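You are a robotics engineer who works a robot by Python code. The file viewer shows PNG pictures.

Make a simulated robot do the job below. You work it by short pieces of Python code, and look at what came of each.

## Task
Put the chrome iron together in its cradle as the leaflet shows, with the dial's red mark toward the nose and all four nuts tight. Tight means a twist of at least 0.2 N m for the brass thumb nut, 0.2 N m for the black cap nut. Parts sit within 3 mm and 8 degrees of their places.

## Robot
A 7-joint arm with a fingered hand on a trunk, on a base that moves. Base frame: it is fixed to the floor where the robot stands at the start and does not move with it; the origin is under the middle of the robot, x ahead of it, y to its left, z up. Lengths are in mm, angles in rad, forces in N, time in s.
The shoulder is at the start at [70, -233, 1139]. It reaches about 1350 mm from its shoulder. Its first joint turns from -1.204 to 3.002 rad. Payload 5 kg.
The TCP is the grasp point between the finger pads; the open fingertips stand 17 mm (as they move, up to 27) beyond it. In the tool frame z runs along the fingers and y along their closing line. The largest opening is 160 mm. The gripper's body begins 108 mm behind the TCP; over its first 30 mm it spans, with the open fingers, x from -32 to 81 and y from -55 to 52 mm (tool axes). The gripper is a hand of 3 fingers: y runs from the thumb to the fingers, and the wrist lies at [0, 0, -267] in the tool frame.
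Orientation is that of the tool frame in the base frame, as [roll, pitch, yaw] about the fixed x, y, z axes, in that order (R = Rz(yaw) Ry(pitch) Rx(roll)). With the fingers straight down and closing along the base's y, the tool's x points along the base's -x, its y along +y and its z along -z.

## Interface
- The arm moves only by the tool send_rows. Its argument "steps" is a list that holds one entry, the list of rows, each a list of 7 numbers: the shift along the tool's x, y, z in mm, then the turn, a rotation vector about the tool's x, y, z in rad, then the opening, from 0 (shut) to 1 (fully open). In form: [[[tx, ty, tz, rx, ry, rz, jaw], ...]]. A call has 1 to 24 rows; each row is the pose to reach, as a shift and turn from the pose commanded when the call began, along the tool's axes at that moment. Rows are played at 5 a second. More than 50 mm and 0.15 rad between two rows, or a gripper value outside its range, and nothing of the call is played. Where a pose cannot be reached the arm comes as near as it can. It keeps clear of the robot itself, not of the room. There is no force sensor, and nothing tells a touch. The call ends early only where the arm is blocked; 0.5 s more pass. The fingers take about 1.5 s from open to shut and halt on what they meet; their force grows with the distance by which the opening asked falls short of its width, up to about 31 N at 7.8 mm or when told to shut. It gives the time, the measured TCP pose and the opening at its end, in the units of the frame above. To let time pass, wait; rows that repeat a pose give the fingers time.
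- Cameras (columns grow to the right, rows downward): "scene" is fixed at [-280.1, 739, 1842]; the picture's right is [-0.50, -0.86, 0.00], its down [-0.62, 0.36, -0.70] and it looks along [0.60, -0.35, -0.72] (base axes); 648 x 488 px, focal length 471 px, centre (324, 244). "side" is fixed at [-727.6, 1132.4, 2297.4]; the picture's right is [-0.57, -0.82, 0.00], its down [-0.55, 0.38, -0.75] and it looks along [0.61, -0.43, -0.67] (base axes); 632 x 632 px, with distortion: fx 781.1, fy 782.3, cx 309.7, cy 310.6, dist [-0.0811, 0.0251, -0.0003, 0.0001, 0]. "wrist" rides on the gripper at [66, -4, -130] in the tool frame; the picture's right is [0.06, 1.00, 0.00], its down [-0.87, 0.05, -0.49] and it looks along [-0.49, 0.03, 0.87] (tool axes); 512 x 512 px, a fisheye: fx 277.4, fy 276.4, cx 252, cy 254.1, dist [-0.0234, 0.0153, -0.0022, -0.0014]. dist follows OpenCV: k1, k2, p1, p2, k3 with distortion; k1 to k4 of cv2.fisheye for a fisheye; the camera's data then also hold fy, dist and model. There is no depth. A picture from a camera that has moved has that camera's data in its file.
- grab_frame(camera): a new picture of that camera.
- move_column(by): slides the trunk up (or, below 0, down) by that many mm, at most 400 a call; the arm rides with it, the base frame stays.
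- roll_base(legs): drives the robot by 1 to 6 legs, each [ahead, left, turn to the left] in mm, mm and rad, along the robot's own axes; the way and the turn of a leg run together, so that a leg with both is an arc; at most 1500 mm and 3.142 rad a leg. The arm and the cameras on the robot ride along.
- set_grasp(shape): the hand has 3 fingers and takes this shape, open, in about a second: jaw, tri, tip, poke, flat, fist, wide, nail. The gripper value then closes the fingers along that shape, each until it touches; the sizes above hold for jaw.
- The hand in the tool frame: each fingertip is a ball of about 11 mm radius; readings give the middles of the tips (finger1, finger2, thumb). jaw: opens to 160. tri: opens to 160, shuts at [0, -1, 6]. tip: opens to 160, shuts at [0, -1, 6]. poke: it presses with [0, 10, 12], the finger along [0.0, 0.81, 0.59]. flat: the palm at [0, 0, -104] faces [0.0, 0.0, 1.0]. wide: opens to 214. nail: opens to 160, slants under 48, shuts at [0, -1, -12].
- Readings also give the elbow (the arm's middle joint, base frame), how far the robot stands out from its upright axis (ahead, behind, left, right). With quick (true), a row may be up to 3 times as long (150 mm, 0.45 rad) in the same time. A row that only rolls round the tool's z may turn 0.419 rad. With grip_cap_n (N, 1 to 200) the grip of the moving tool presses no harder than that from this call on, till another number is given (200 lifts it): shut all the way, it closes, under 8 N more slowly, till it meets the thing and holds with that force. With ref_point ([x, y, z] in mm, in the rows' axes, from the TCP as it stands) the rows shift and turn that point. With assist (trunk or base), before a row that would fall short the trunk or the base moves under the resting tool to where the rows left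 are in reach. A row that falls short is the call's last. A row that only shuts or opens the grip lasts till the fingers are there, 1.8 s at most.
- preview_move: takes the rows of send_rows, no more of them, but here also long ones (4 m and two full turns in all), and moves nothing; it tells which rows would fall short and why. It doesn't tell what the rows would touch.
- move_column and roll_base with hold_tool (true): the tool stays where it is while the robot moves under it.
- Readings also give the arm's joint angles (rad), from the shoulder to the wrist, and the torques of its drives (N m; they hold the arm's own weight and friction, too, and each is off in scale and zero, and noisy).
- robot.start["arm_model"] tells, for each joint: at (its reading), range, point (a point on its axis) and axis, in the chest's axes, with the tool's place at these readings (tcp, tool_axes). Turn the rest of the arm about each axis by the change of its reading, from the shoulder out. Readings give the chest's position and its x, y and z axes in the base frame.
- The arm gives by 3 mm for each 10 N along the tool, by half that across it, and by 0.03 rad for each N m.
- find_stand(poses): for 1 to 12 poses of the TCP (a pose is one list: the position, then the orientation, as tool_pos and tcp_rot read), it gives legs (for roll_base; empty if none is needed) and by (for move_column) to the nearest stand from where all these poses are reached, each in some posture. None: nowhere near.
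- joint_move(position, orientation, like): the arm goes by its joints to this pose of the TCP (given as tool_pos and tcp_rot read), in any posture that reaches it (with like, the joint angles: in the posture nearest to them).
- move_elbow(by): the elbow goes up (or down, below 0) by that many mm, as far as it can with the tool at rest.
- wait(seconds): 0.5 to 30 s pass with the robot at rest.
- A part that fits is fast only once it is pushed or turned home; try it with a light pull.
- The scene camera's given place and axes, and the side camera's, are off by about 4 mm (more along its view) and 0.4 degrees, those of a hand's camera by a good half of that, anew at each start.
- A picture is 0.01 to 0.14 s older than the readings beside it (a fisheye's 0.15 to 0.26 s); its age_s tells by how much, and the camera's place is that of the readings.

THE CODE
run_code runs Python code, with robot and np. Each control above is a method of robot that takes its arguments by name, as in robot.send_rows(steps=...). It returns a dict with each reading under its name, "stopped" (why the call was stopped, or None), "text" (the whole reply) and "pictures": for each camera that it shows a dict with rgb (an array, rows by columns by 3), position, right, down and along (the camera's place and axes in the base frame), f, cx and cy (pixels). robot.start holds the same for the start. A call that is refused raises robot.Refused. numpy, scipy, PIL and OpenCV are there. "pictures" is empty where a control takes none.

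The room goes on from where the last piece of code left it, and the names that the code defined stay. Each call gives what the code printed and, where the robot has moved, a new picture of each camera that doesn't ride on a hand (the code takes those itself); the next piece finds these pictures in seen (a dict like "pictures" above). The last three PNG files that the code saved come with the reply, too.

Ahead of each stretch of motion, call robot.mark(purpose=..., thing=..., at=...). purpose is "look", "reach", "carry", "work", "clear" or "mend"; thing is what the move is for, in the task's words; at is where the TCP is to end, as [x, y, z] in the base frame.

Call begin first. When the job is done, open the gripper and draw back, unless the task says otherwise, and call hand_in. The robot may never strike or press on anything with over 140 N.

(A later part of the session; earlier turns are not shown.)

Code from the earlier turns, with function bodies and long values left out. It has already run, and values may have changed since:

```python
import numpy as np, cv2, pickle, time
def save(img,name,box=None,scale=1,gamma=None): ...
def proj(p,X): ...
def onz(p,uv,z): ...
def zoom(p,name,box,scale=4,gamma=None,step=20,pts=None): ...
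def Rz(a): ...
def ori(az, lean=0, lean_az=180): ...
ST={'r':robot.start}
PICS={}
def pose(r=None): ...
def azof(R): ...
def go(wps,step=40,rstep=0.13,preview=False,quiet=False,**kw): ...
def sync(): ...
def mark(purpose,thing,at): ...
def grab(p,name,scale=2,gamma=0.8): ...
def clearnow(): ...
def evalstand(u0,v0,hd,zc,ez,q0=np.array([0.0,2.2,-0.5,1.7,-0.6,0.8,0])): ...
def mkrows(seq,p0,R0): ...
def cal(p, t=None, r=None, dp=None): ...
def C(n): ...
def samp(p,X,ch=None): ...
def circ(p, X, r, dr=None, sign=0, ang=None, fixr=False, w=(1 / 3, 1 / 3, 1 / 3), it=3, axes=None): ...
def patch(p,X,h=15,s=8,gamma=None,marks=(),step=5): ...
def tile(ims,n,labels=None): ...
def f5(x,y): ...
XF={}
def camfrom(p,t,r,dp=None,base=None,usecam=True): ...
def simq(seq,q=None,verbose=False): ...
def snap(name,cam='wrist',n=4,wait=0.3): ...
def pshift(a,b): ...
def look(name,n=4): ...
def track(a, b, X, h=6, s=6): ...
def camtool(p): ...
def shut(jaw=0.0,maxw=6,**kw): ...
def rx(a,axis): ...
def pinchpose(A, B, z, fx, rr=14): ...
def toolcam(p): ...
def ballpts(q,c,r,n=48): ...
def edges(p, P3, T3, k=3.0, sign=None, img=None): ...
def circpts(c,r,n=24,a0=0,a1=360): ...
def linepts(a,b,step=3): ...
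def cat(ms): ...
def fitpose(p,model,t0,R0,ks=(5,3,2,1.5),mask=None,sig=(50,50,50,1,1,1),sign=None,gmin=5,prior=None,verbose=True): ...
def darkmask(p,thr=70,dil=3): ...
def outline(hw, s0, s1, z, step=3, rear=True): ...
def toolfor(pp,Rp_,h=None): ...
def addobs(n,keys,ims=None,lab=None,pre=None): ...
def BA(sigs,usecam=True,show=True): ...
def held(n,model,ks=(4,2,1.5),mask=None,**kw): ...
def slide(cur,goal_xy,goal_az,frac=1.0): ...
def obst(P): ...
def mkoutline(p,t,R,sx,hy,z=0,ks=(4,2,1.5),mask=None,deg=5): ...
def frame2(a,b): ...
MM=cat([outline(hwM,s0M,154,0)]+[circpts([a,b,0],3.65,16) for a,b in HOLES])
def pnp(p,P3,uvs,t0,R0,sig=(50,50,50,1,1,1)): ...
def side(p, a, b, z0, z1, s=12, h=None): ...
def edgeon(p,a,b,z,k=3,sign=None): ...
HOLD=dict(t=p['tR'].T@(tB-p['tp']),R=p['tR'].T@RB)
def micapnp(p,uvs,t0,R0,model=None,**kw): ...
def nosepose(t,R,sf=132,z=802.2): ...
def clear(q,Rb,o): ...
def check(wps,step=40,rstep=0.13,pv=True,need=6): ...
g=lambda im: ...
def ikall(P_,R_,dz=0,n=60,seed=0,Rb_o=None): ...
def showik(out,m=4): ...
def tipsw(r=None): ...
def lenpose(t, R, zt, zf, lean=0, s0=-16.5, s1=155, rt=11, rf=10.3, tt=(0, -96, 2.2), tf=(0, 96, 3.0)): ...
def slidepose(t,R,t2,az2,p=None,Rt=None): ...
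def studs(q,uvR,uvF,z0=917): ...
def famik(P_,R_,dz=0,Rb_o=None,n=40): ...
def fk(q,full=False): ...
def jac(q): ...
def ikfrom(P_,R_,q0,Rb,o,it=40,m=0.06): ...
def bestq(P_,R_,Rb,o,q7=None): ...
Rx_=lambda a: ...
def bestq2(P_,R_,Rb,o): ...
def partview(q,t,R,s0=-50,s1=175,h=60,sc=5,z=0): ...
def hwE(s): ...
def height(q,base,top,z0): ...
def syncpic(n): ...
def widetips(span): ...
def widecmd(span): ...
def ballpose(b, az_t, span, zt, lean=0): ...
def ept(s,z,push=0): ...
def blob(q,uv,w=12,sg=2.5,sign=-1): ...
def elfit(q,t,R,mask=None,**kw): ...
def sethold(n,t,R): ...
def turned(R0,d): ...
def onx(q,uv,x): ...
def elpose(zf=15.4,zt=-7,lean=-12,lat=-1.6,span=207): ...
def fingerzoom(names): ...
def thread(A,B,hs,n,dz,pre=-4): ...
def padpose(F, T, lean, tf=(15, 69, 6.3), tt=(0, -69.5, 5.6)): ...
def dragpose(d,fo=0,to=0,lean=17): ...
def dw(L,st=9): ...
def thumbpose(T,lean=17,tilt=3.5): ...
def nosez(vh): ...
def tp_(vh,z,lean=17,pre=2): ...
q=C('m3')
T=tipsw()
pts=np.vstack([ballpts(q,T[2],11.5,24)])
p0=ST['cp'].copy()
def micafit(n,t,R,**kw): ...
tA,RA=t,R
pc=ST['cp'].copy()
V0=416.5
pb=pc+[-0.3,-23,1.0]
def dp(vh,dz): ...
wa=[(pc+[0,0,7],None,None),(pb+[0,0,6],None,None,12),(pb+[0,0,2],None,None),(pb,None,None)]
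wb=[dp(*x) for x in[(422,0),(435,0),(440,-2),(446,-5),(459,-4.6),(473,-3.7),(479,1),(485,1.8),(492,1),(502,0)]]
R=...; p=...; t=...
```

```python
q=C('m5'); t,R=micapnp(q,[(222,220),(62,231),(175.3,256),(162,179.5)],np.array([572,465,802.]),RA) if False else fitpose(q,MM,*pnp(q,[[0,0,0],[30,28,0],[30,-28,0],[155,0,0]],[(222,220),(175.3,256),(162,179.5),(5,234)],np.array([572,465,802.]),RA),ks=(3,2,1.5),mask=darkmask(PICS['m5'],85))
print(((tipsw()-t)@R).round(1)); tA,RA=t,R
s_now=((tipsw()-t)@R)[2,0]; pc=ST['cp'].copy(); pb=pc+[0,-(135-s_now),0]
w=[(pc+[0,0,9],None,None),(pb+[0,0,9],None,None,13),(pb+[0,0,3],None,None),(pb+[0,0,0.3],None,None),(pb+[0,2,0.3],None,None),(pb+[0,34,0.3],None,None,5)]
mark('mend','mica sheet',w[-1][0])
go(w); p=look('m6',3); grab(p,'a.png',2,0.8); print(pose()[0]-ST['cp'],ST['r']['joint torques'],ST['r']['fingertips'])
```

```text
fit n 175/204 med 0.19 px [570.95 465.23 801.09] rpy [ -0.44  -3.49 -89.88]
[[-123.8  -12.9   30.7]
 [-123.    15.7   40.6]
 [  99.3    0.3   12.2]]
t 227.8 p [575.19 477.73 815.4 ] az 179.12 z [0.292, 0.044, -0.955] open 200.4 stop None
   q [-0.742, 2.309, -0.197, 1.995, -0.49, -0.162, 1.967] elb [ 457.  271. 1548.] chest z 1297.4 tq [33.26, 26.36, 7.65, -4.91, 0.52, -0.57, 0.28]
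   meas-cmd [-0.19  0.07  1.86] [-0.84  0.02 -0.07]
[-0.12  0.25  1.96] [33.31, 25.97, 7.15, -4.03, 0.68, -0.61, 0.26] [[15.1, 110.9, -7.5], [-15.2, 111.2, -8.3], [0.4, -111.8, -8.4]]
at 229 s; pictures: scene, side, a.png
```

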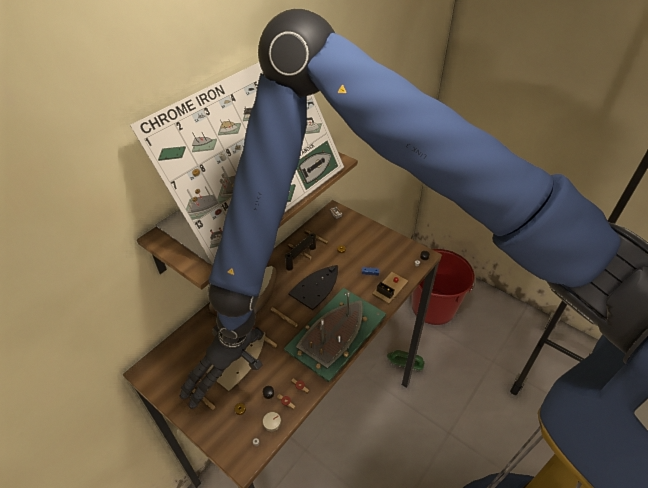

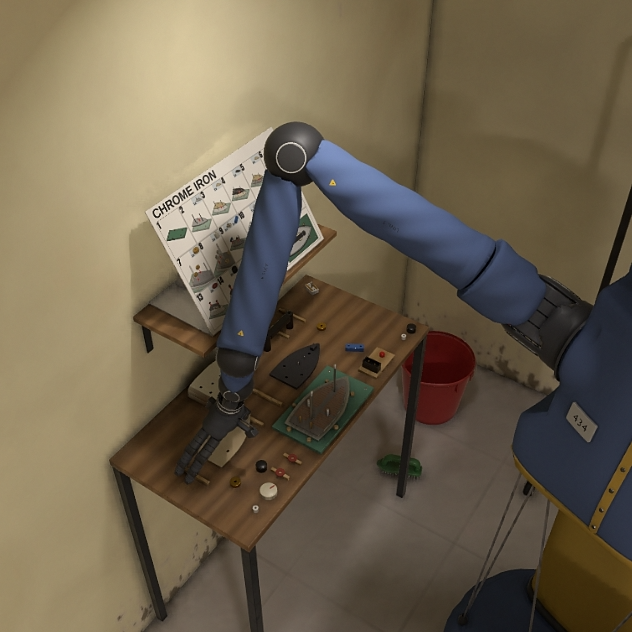

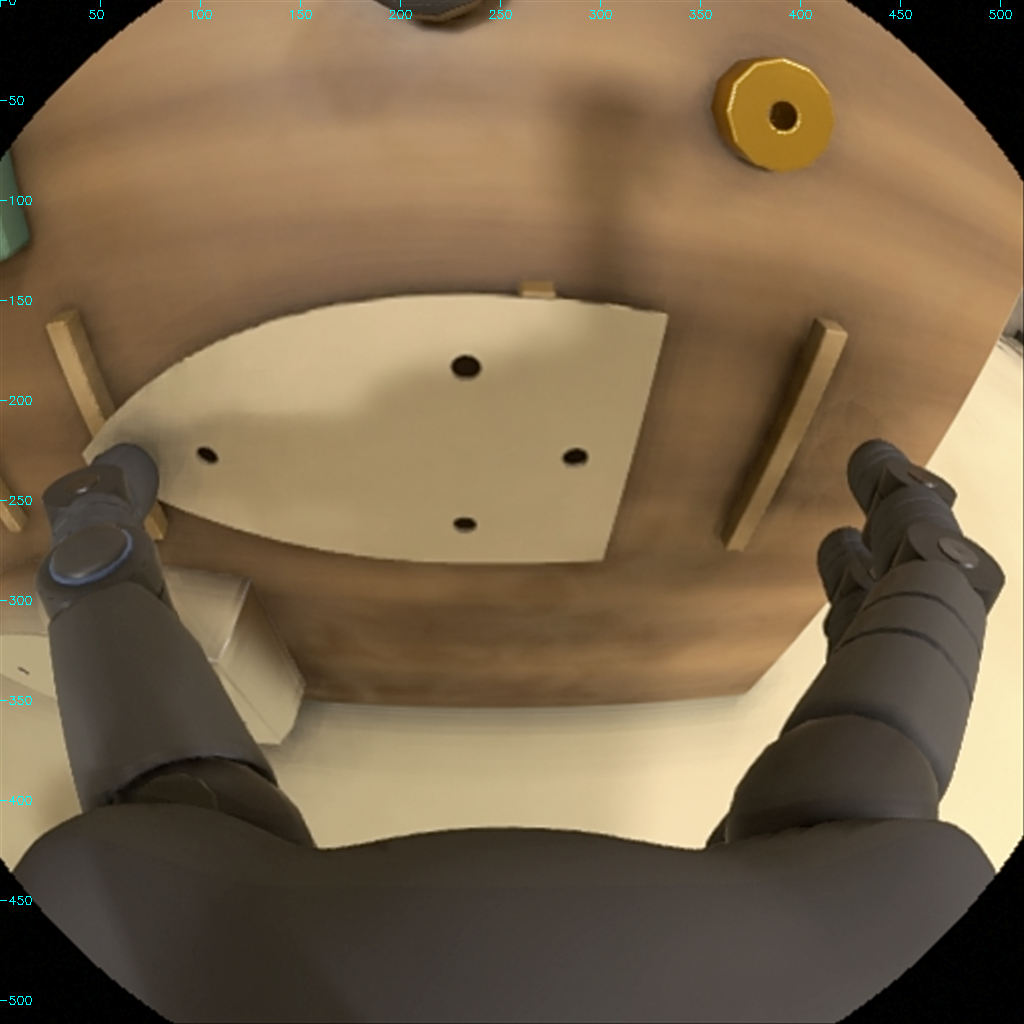

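```python
q=C('m6'); t,R=micapnp(q,[(287.5,228.3),(103.7,227.7),(232.5,262.3),(233,183.3)],np.array([572,499,806.]),Rz(270)); tA,RA=t,R
s_now=((tipsw()-t)@R)[2]; print(s_now,t); pc=ST['cp'].copy(); V0=t[1]; pb=pc+[0,s_now[0]-80,0]
wa=[(pc+[0,0,7],None,None),(pb+[0,0,7],None,None,19),(pb+[0,0,2.5],None,None),(pb,None,None)]
def dp(vh,dz,du=0): return (pb+[du,vh-V0,dz],None,None,9)
wb=[dp(*x) for x in[(V0+4,0),(512,0),(520,-1.8),(545,-0.8),(560,0),(624,0,-4),(632.5,0,-4)]]
if check(wa+wb):
    mark('work','mica sheet',wb[-1][0]); go(wa+wb); p=look('m7',3); grab(p,'a.png',2,0.8); print(pose()[0]-ST['cp'],ST['r']['joint torques'],ST['r']['fingertips'])
```

```text
fit n 197/204 med 0.19 px [571.86 498.63 806.11] rpy [  0.29  -0.31 -89.86]
[132.82   0.08  11.59] [571.86 498.63 806.11]
sim: end q [-0.98  2.49  0.08  1.74 -0.54  0.03  2.11] elb [ 426.  409. 1512.] min clear {'wrist': 32, 'j5': 31, 'fore': 27, 'hand': 42, 'rack': 752} err 0.0
24 rows: every row is in reach
t 234.4 p [571.51 663.21 815.9 ] az 179.12 z [0.292, 0.044, -0.955] open 201.5 stop None
   q [-1.0, 2.381, 0.23, 1.724, -0.705, -0.016, 2.03] elb [ 452.  370. 1489.] chest z 1298.1 tq [43.95, 17.14, 9.89, -6.36, 0.48, -0.81, 0.31]
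   meas-cmd [ 0.14 -1.14  2.36] [-0.84  0.02 -0.07]
[ 0.1  -1.23  2.66] [43.99, 17.49, 10.15, -6.6, 0.53, -0.57, 0.28] [[15.1, 110.9, -7.5], [-15.2, 111.2, -8.3], [1.1, -113.1, -9.9]]
at 235 s; pictures: scene, side, a.png
```

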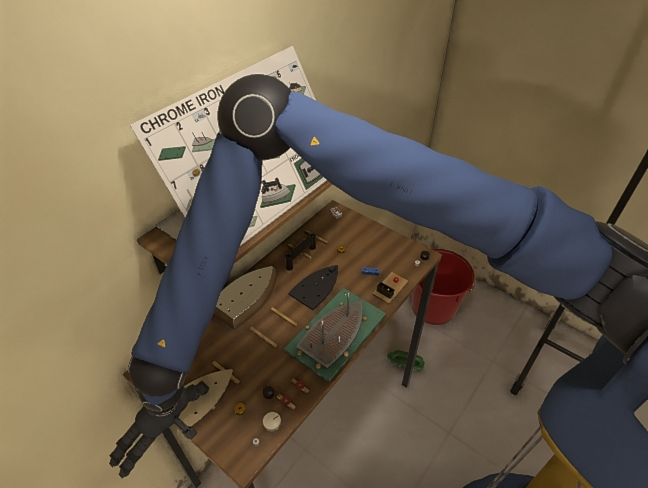

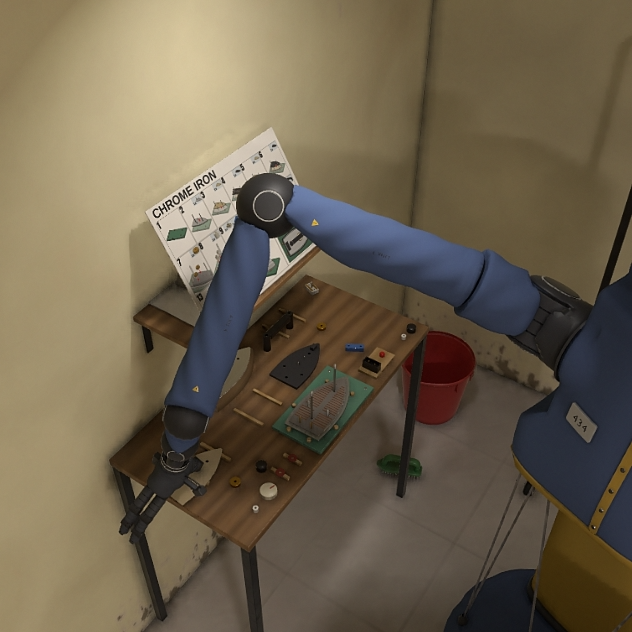

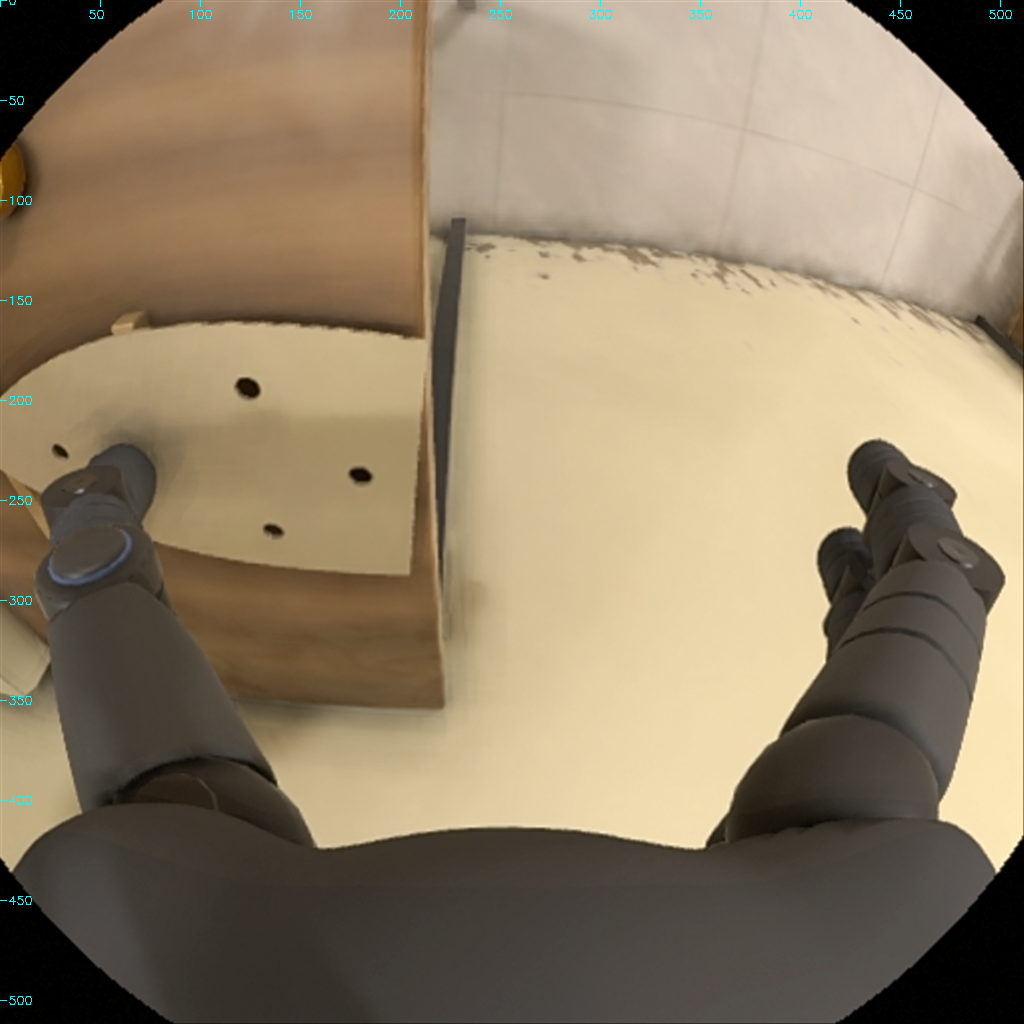

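```python
q=C('m7'); t,R=micapnp(q,[(180.3,237.5),(30,225.7),(136.7,265.5),(124,194)],np.array([568,628,806.]),Rz(270)); tA,RA=t,R
print(((tipsw()-t)@R)[2]); print('rear edge',t+R@[-16.5,15,0],t+R@[-16.5,-15,0],'table edge',onz(q,[(209.5,50),(210,100),(212.5,160),(216.5,250),(220,330)],t[2]-8.2),'B2',onz(q,[(56,164),(66,161)],t[2]-1.3))
```

```text
fit n 175/204 med 0.27 px [576.62 623.56 806.25] rpy [  0.72  -0.22 -96.27]
[74.49 -1.34 13.34]
rear edge [593.33 638.32 806.37] [563.51 641.6  805.99] table edge [[477.8  642.69 798.05]
 [500.98 642.93 798.05]
 [531.9  643.6  798.05]
 [595.14 643.78 798.05]
 [703.57 641.9  798.05]] B2 [[524.19 559.49 804.95]
 [523.3  566.81 804.95]]
at 235 s; pictures: none, as the robot has not moved
```

```python
pc=ST['cp'].copy(); go([(pc+[0,8.5,0],None,None,4.5),(pc+[0,8.5,9],None,None)],quiet=True)
# free pose now: use the command, corrected by the offset seen in free air
tT=np.array([tA[0],tA[1]+8.3,799.6]); RT_=Rx_(-5.9)@Rz(azof(RA))
def lenpose2(t,R,dt,df,span=193,lean=0):
    b=t+R@[-16.5-10,0,df]; a=t+R@[155+11.5,0,dt]; azt=np.degrees(np.arctan2(*(a-b)[1::-1]))
    return ballpose(b,azt,span,a[2],lean)
pg,Rg=lenpose2(tT,RT_,-3,-5); print(pg,azof(Rg),Rg[:,2])
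w=[(pc+[0,0,27],Rx_(1)@ori(179,14,180),None,20),(pg+[0,18,30],Rx_(-4)@ori(175,3,180),widecmd(212),25),(pg+[0,0,16],Rg,widecmd(208),15)]
if check(w,rstep=0.1):
    mark('reach','mica sheet',pg); go(w,rstep=0.1); clearnow()
    p=look('m8'); grab(p,'a.png',2,0.8); t,R=micafit('m8',tT,RT_); print(((tipsw()-t)@R).round(1),tipsw().round(1))
```

```text
[569.06 562.97 805.02] 173.6897452048666 [-0.01 -0.1  -0.99]
sim: end q [-0.92  2.25  0.17  1.67 -0.78  0.35  1.93] elb [ 485.  298. 1479.] min clear {'wrist': 67, 'j5': 65, 'fore': 51, 'hand': 77, 'rack': 763} err 0.0
7 rows: every row is in reach
t 238.4 p [569.04 562.27 823.2 ] az 173.62 z [-0.011, -0.103, -0.995] open 186.7 stop None
   q [-0.918, 2.246, 0.176, 1.679, -0.792, 0.339, 1.934] elb [ 480.  292. 1487.] chest z 1298.5 tq [40.07, 23.64, 11.67, -7.24, -0.23, 0.03, 0.11]
   meas-cmd [-0.02 -0.7   2.18] [ 0.05 -0.01 -0.07]
   clearance {'wrist': 66, 'j5': 65, 'fore': 51, 'hand': 76, 'rack': 762} wrist [ 571.  590. 1089.] j5 [ 541.  591. 1178.]
   fit n 57/204 med 0.41 px [575.83 635.01 786.18] rpy [-14.45 -21.08 -97.97]
[[-18.  -22.7  31. ]
 [-18.4   5.3  39.4]
 [182.6  10.1 -14.4]] [[565.8 666.4 813. ]
 [594.8 663.  813.9]
 [557.5 459.5 836.5]]
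at 239 s; pictures: scene, side, a.png
```

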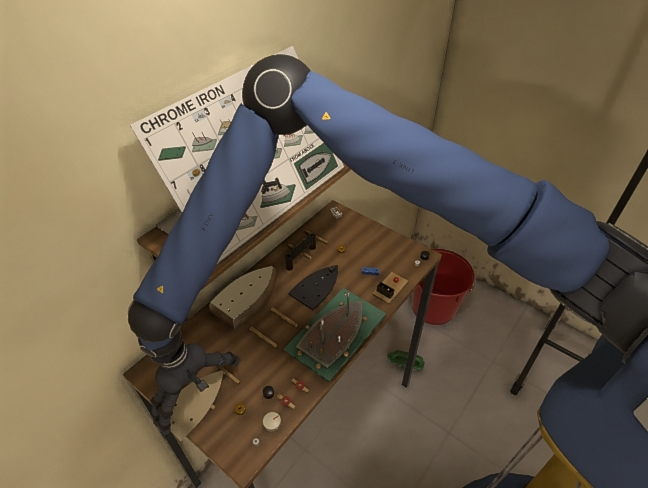

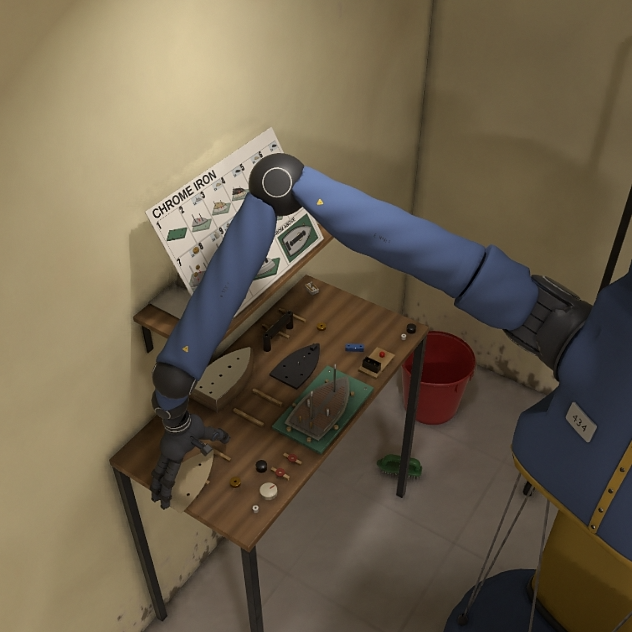

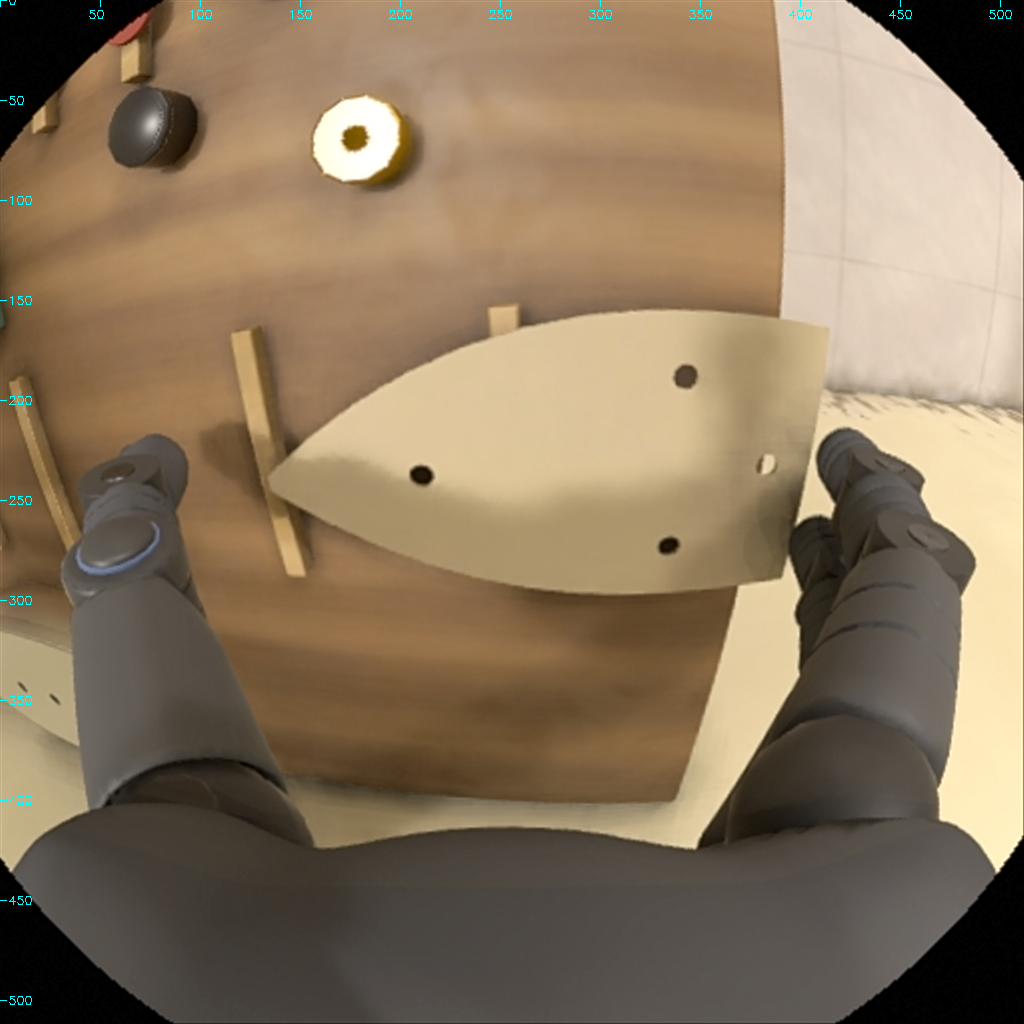

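```python
q=C('m8'); t,R=micapnp(q,[(383,232),(211,237.7),(334.3,272.7),(342.7,188.3)],tT,RT_); tA,RA=t,R; syncpic('m8')
print('nose',t+R@[155,0,0],'B1',onz(q,[(116,167),(130,164),(144,288),(153,288)],t[2]+7.0))
back=(t+R@[155,0,0])[1]-476.5; print('back',back)
t2=t+R@[back,0,0]
pg,Rg=lenpose2(t2,R,-3,-5); tt,tf=widetips(193)
# start: fingers 4 mm behind the present rear edge, thumb 5 mm ahead of its last place
sp=193+back+9; b=t+R@[-16.5-14,0,-3]; a=t2+R@[171.5,0,-2]
pa,Ra=ballpose(b,np.degrees(np.arctan2(*(a-b)[1::-1])),sp,a[2])
b=t2+R@[-16.5-10,0,-3.5]; a=t2+R@[172.5,0,-1.3]
pb,Rb_=ballpose(b,np.degrees(np.arctan2(*(a-b)[1::-1])),199,a[2])
for p_,R_,s_ in((pa,Ra,sp),(pb,Rb_,199),(pg,Rg,193)):
    tt,tf=widetips(s_); print(p_,[(p_+R_@x).round(1) for x in(tt,tf+[15,0,0],tf-[15,0,0])])
w=[(pa+[0,0,17],Ra,widecmd(sp)),(pa+[0,0,8],Ra,None),(pa,Ra,None,5),(pb,Rb_,widecmd(199),2.2)]
if check(w,rstep=0.1):
    go(w,rstep=0.1,grip_cap_n=8)
    p=look('m9'); grab(p,'a.png',2,0.8); t,R=fitpose(C('m9'),MM,t2,R,ks=(6,4,3,2,1.5),mask=darkmask(p,85)); print(((tipsw()-t)@R).round(1),tipsw().round(1))
```

```text
fit n 198/204 med 0.18 px [572.79 643.39 798.53] rpy [  0.19  -6.18 -90.65]
nose [571.05 489.3  815.22] B1 [[524.37 480.64 805.53]
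 [523.86 491.21 805.53]
 [613.91 479.68 805.53]
 [613.45 487.45 805.53]]
back 12.801307273472048
[571.93 566.61 799.01] [array([570.7, 460. , 816.4]), array([558.1, 673.6, 792.3]), array([588.1, 673.2, 792.3])]
[571.83 558.37 805.65] [array([570.7, 459. , 817.2]), array([557.9, 656.8, 793.6]), array([587.9, 656.5, 793.6])]
[571.87 561.4  805.71] [array([570.8, 464.8, 814.8]), array([558. , 656.6, 792.1]), array([588. , 656.3, 792.1])]
sim: end q [-0.95  2.26  0.16  1.67 -0.76  0.33  1.84] elb [ 486.  305. 1472.] min clear {'wrist': 69, 'j5': 59, 'fore': 41, 'hand': 79, 'rack': 763} err 0.0
10 rows: every row is in reach
t 241.3 p [573.1 557.8 805.3] az 179.46 z [0.001, -0.114, -0.993] open 180.4 stop None
   q [-0.949, 2.26, 0.166, 1.669, -0.764, 0.326, 1.843] elb [ 481.  305. 1479.] chest z 1298.5 tq [41.18, 23.03, 10.85, -7.26, -0.45, 0.05, 0.13]
   meas-cmd [ 1.27 -0.57 -0.35] [-0.24 -0.11  0.11]
   fit n 193/204 med 0.16 px [573.74 627.35 799.64] rpy [  0.3   -6.41 -90.34]
[[-28.7 -14.7  -3.7]
 [-29.1  15.4  -3.8]
 [170.3  -1.5  -1.7]] [[559.2 655.5 792.7]
 [589.3 655.8 792.7]
 [571.2 457.9 817. ]]
at 242 s; pictures: scene, side, a.png
```

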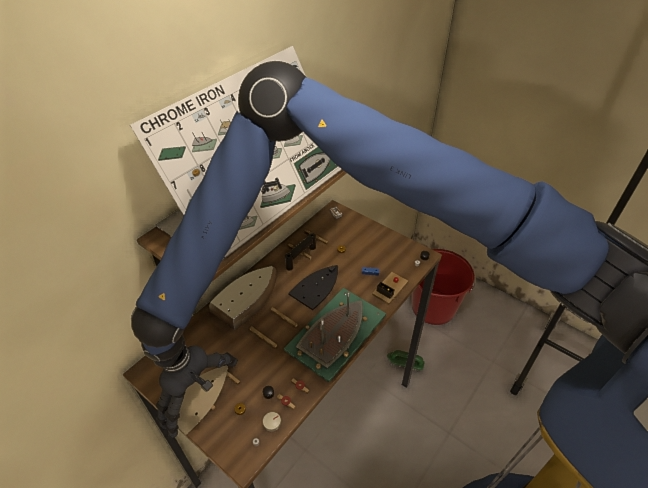

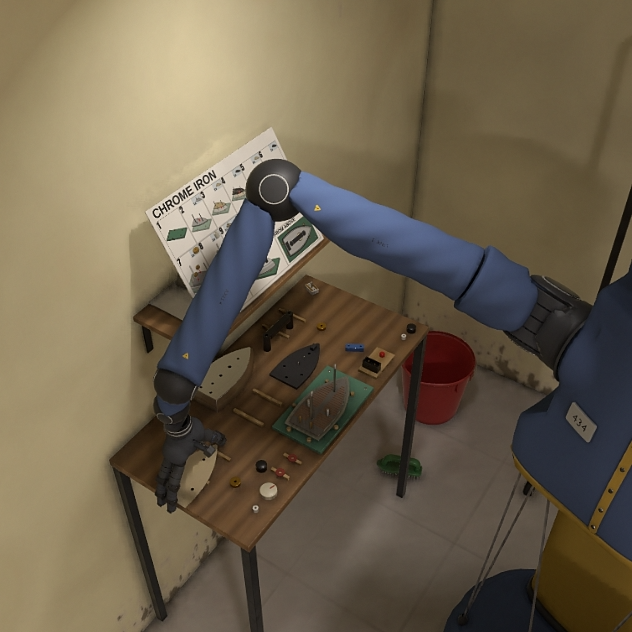

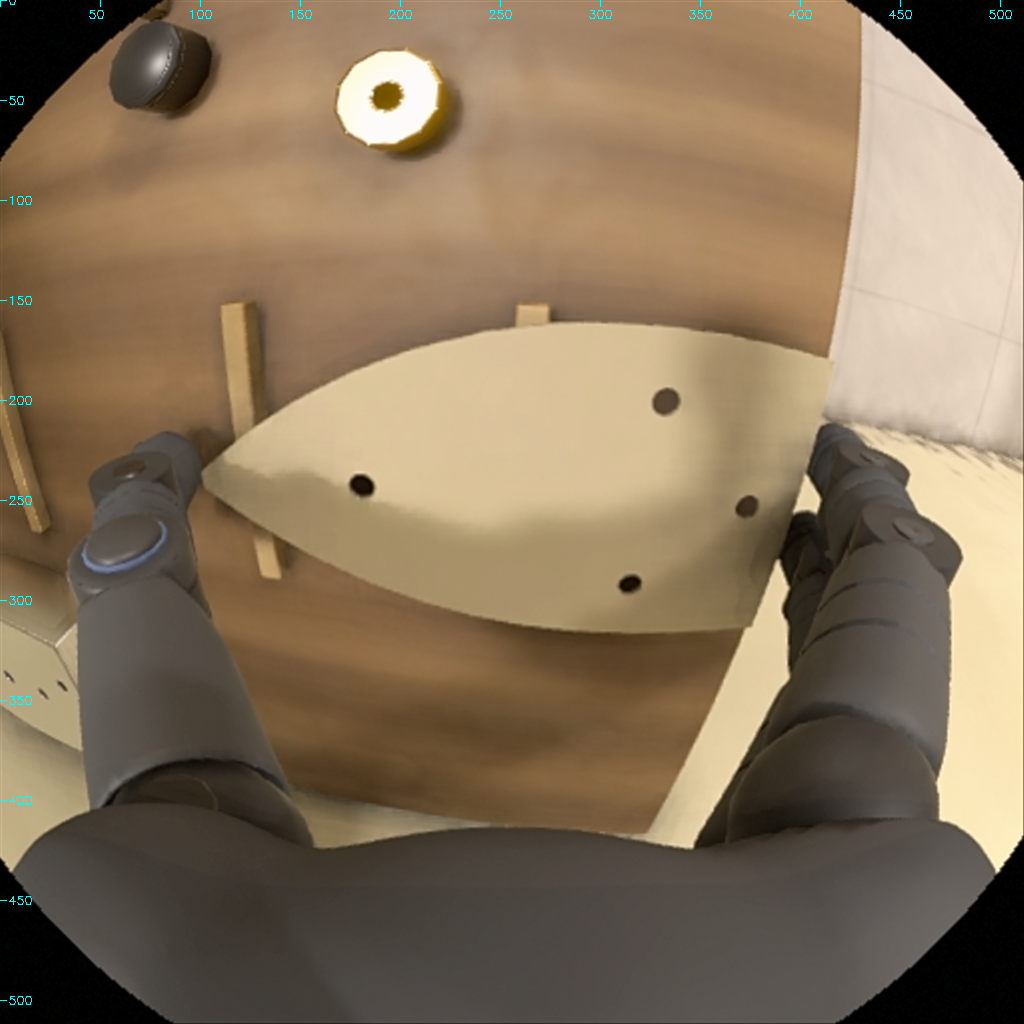

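```python
tA,RA=t,R; syncpic('m9'); p0=ST['cp'].copy()
go([(p0+[0.6,2,-0.2],Rz(0.55)@ST['cR'],None),(p0+[0.6,4,-0.4],None,None),(p0+[0.6,5.5,-0.6],None,widecmd(196))],quiet=True)
shut(0.765,grip_cap_n=6)
p=snap('m10',wait=0.2); grab(p,'a.png',2,0.8); t,R=fitpose(C('m10'),MM,tA+[0,3,0],RA,ks=(5,3,2,1.5),mask=darkmask(p,85)); print(((tipsw()-t)@R).round(1),tipsw().round(1))
sethold('m10',t,R); H0=dict(HOLD)
```

```text
shut [173.0, 170.6, 170.6] [[15.3, 95.0, 3.1], [-14.9, 94.8, 3.8], [-0.3, -98.2, 1.7]] tq [40.62, 22.54, 10.21, -6.5, -0.29, 0.0, 0.15]
   fit n 188/204 med 0.19 px [572.94 632.51 800.03] rpy [  0.06  -5.91 -89.99]
[[-26.3 -15.3  -6.1]
 [-26.   14.9  -6.8]
 [166.9   0.2  -2.3]] [[557.7 658.  791.3]
 [587.9 657.7 790.6]
 [573.2 466.2 814.9]]
hold [ 0.01 68.67 -2.67] [-179.93   -0.71  -90.03]
at 244 s; pictures: scene, side, a.png
```

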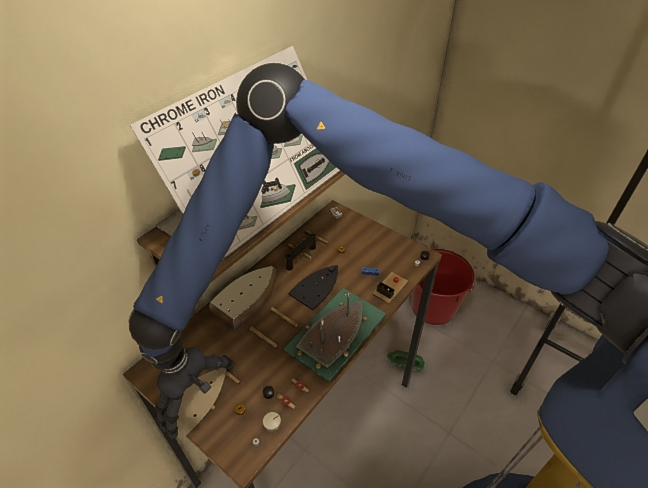

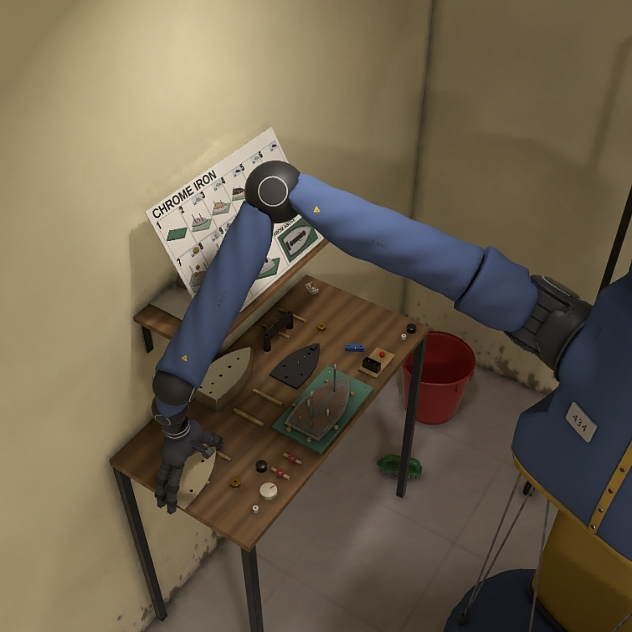

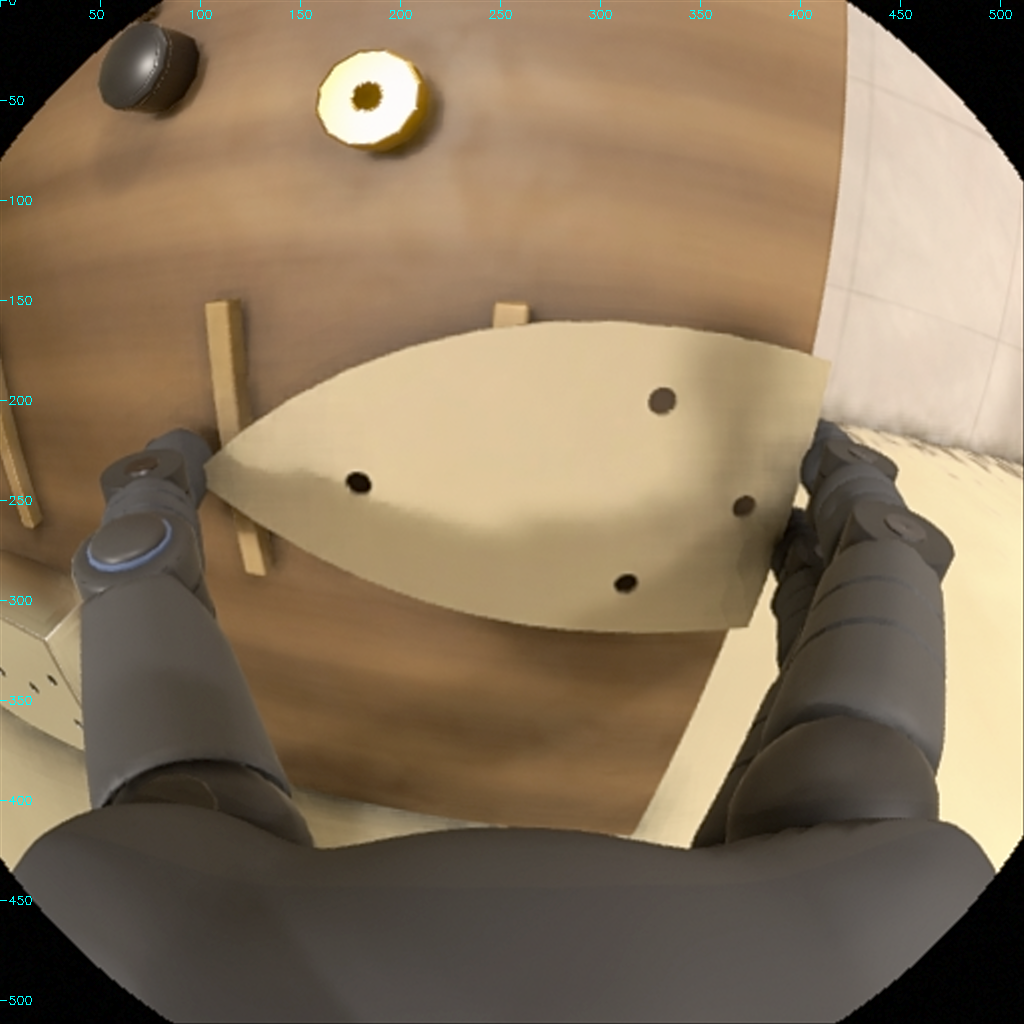

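```python
syncpic('m10'); ph,Rh=toolfor([427,281.7,931],Rz(270.8)); pw=ph+[52,0,0]
w1=[(ST['cp']+[0,0,3],None,None,1.5),(ST['cp']+[-1,0,12],None,None,4.5),(ST['cp']+[-14,-4,32],None,None,12)]
w2=[(np.array([505,505,880.]),None,None,25),(np.array([480,380,920.]),Rh,None,35),(pw+[0,25,0],None,None,35),(pw,None,None,13)]
if check(w1+w2):
    mark('carry','mica sheet',ph); go(w1,quiet=True); p=snap('m11',wait=0.25,n=2); q=held('m11',MM)
    slip=np.linalg.norm(HOLD['t']-H0['t']); print('slip',slip)
    if slip<1.8 and ST['r']['opening']>164:
        go(w2); clearnow(); p=look('m12',3); q=held('m12',MM); print(ST['r']['fingertips'],ST['r']['opening'])
    grab(p,'a.png',2,0.8)
    q=C('m12'); uv=proj(q,[[427,281.7,919.5],[428.5,175.7,919.5]]); print(uv)
    save(tile([zoom(q,None,(u-15,v-15,u+15,v+15),16,1.0,step=10) for u,v in uv[::-1].round().astype(int)],2),'b.png')
```

```text
sim: end q [ 0.2   2.25 -0.96  2.28 -0.66  0.14  1.56] elb [ 386.  -40. 1619.] min clear {'wrist': 18, 'j5': 66, 'fore': 47, 'hand': 26, 'rack': 626} err 0.0
23 rows: every row is in reach
   fit n 189/204 med 0.19 px [-0.02 68.74 -1.83] rpy [179.85  -0.69 -90.  ]
slip 0.8427043701976075
t 250.3 p [478.01 210.59 924.3 ] az 180.84 z [-0.001, -0.01, -1.0] open 170.0 stop None
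   q [0.108, 2.285, -0.951, 2.281, -0.567, 0.131, 1.576] elb [ 378.  -14. 1642.] chest z 1297.9 tq [7.91, 40.59, 8.84, -4.18, -0.07, -0.05, 0.19]
   meas-cmd [-1.92 -2.41 -4.88] [ 0.16 -0.01  0.07]
   clearance {'wrist': 51, 'j5': 111, 'fore': 107, 'hand': 47, 'rack': 642} wrist [ 477.  212. 1191.] j5 [ 464.  213. 1284.]
   fit n 180/204 med 0.20 px [-0.1  68.86 -1.66] rpy [-179.31   -1.02  -90.09]
[[14.2, 94.9, 4.5], [-15.7, 95.5, 3.5], [-0.7, -97.5, 1.8]] 170.0
[[390.63 164.28]
 [185.65 144.92]]
at 251 s; pictures: scene, side, a.png, b.png
```

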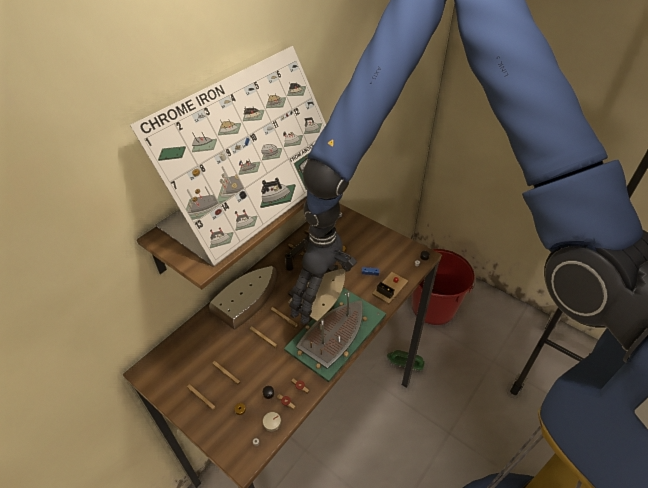

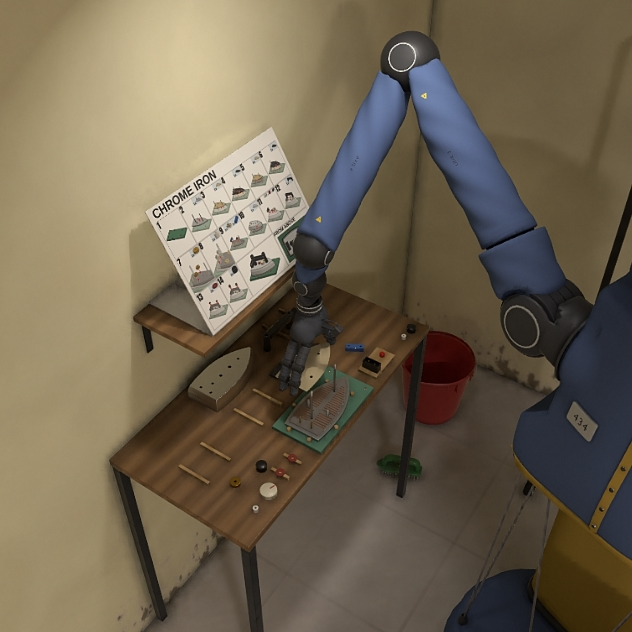

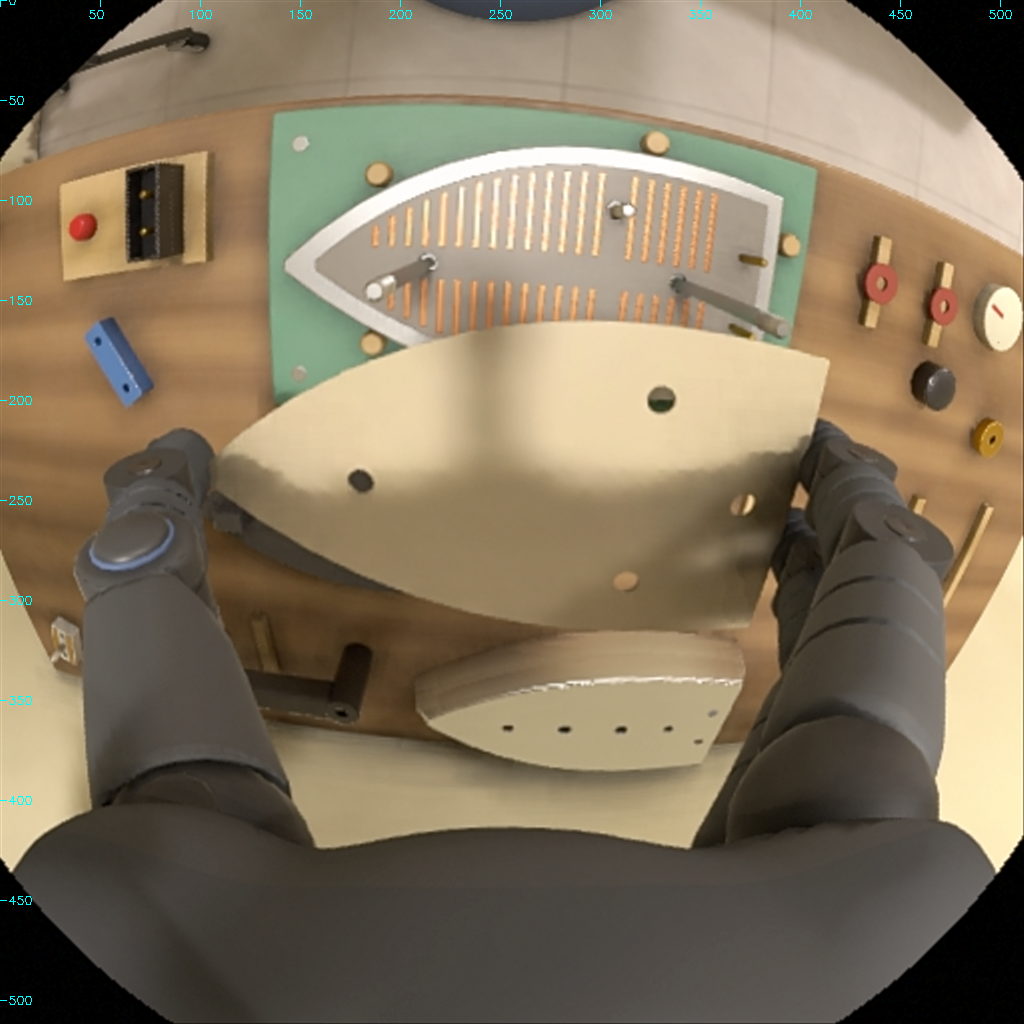

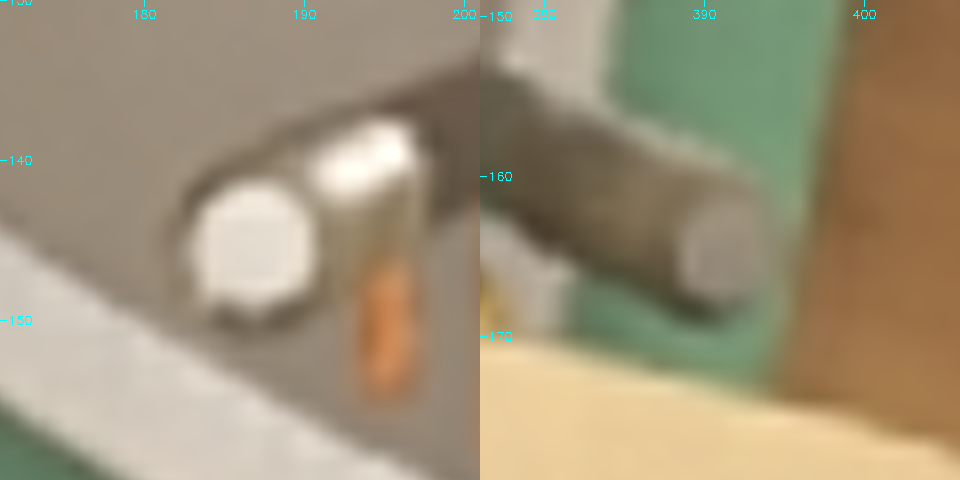

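```python
A,B=studs(q,(391.3,164.6),(186.8,145.2),919); print(A,B)
def holesw(n,L=106):
    tp,tR=PICS[n]['tp'],PICS[n]['tR']; return [tp+tR@(HOLD['t']+HOLD['R']@[s,0,0]) for s in(0,L)]
hs=holesw('m12'); print(hs,[circ(q,h,3.5,dr=1.5)[:2] for h in hs])
dz=A[2]-4.5-(hs[0][2]+hs[1][2])/2; print(dz)
w=thread(A,B,hs,'m12',dz,pre=1.5); w[0]=(w[0][0]+[0,0,2],None,None); w[1]=(w[1][0]+[0,0,1.5],w[1][1],None)
go(w); p=snap('m13',wait=0.3,n=3); grab(p,'a.png',2,0.8); H1=dict(HOLD); q=held('m13',MM)
uv=proj(q,[HOLD['t'],HOLD['t']+HOLD['R']@[106,0,0]]); save(tile([zoom(q,None,(u-15,v-15,u+15,v+15),16,1.0,step=10) for u,v in uv[::-1].round().astype(int)],2),'b.png'); print(uv)
```

```text
[427.12 282.23 919.35] [428.66 176.26 919.35]
[array([477.27, 279.61, 926.  ]), array([478.98, 173.63, 925.13])] [(array([477.07, 279.42, 926.  ]), np.float64(3.5484327062134713)), (array([478.74, 173.42, 925.13]), np.float64(3.453304097951787))]
-10.715605043841379
shift [-50.26   2.62   0.  ] -0.08924053921913355
t 252.5 p [428.2  214.36 916.2 ] az 180.84 z [-0.002, -0.01, -1.0] open 170.0 stop None
   q [0.113, 2.271, -0.941, 2.379, -0.579, 0.044, 1.635] elb [ 382.  -14. 1636.] chest z 1297.9 tq [7.99, 39.51, 8.64, -2.56, 0.31, -0.1, 0.17]
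   meas-cmd [0.29 0.99 1.92] [-0.   -0.    0.09]
   fit n 187/204 med 0.16 px [-0.11 68.84 -1.71] rpy [-179.39   -1.03  -90.08]
[[371.08 252.46]
 [180.43 240.84]]
at 253 s; pictures: scene, side, a.png, b.png
```

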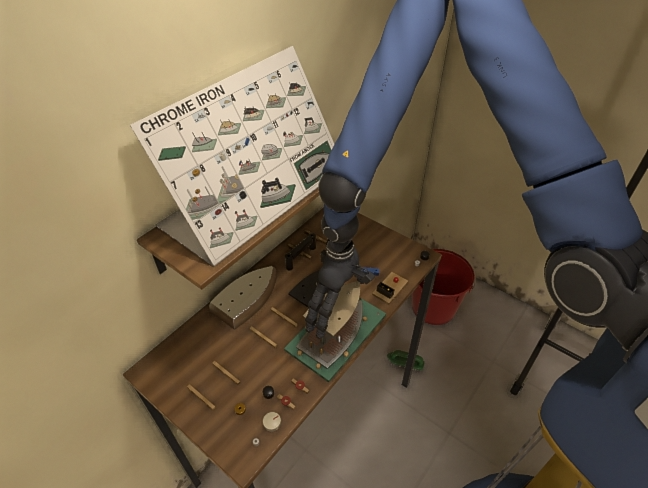

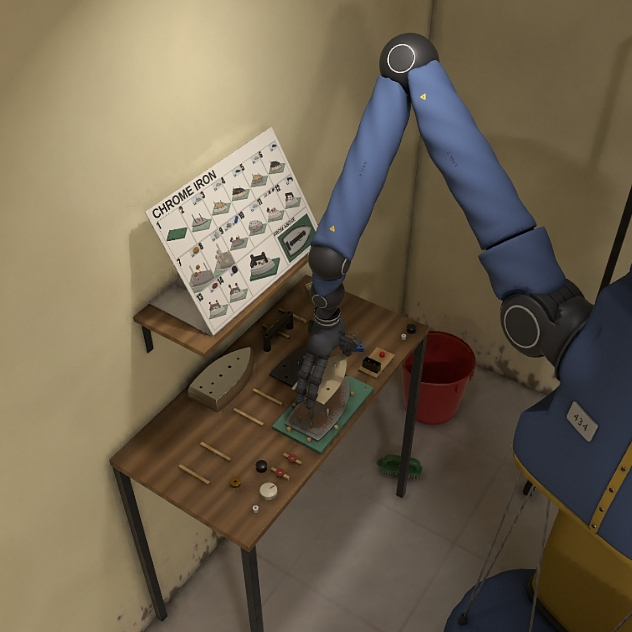

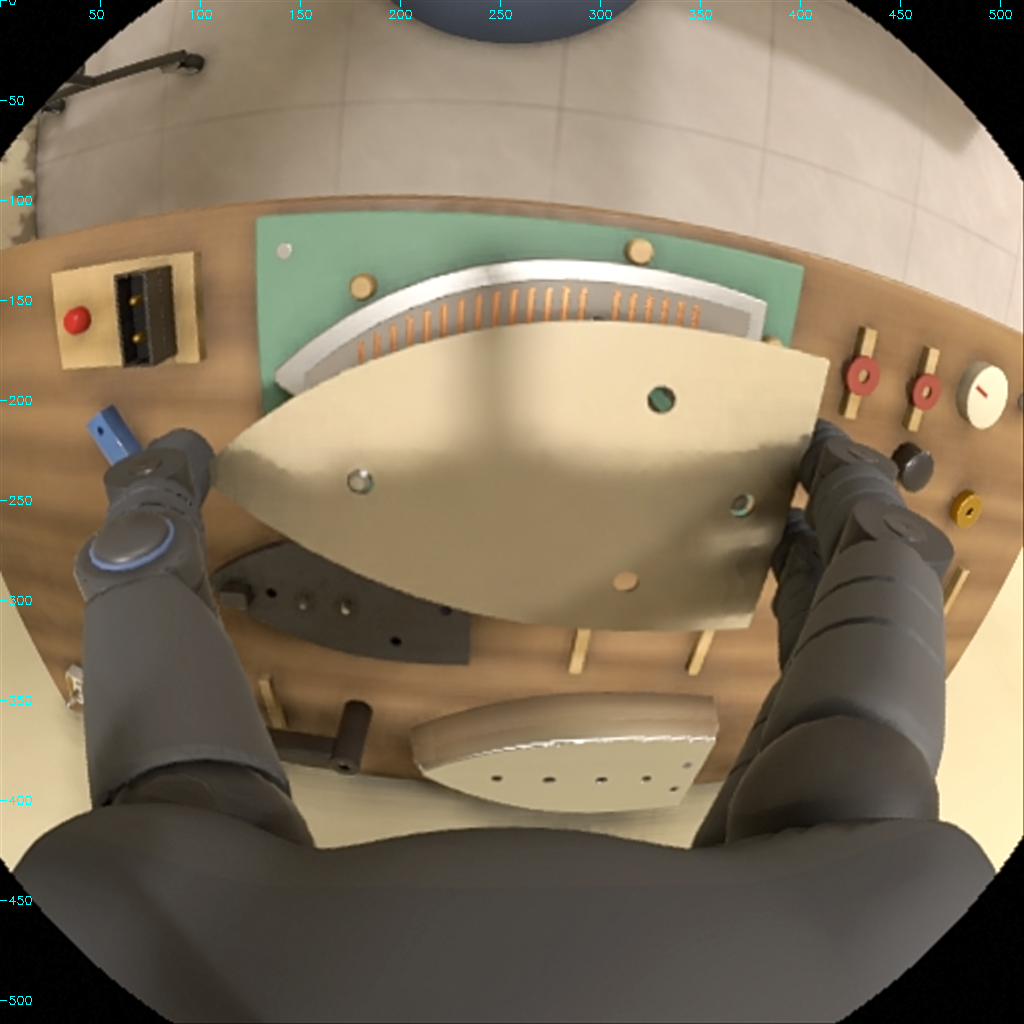

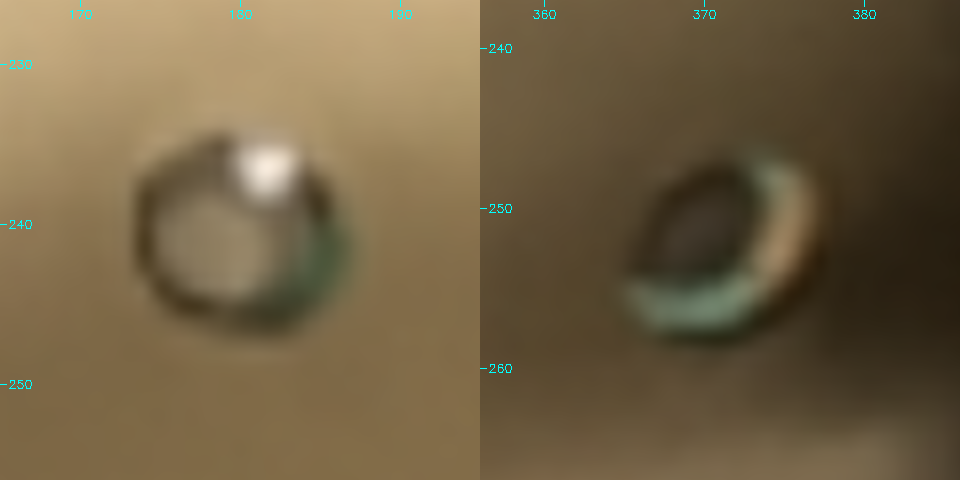

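```python
p0=ST['cp']+[-0.6,-0.85,0]
go([(p0+[0,0,-2],None,None),(p0+[0,0,-7],None,None),(p0+[0,0,-44],None,None,13),(p0+[0,0,-52],None,None,4)])
mark('clear','mica sheet',p0)
go([(None,None,0.93)],grip_cap_n=20)
p=snap('m14',wait=0.4,n=3); grab(p,'a.png',2,0.8)
t,R=fitpose(C('m14'),MM,np.array([427.3,282,823.]),Rz(270.9),ks=(3,2,1.5),mask=darkmask(p,75))
q=C('m14')
for k in('scrN','scrF'): print(k,circ(q,XF[k],4,dr=3,sign=0,it=5)[0]-XF[k])
```

```text
t 254.3 p [428.49 214.57 862.8 ] az 180.84 z [-0.002, -0.01, -1.0] open 170.6 stop None
   q [0.065, 2.168, -0.953, 2.346, -0.569, -0.047, 1.62] elb [ 421.   -7. 1588.] chest z 1298.3 tq [9.38, 41.19, 7.79, -1.84, 0.06, -0.16, 0.08]
   meas-cmd [1.18 2.05 0.52] [-0.   -0.    0.09]
t 255.6 p [428.49 214.57 863.  ] az 180.84 z [-0.001, -0.01, -1.0] open 199.0 stop None
   q [0.065, 2.168, -0.953, 2.346, -0.569, -0.047, 1.62] elb [ 419.   -7. 1589.] chest z 1298.3 tq [8.9, 40.74, 8.57, -1.53, -0.05, -0.06, 0.2]
   meas-cmd [1.18 2.05 0.72] [ 0.   -0.06  0.09]
   fit n 192/204 med 0.21 px [426.24 281.36 822.66] rpy [  0.52  -0.54 -89.15]
scrN [0.24 0.02 0.  ]
scrF [ 0.9  -0.64  0.  ]
at 256 s; pictures: scene, side, a.png
```

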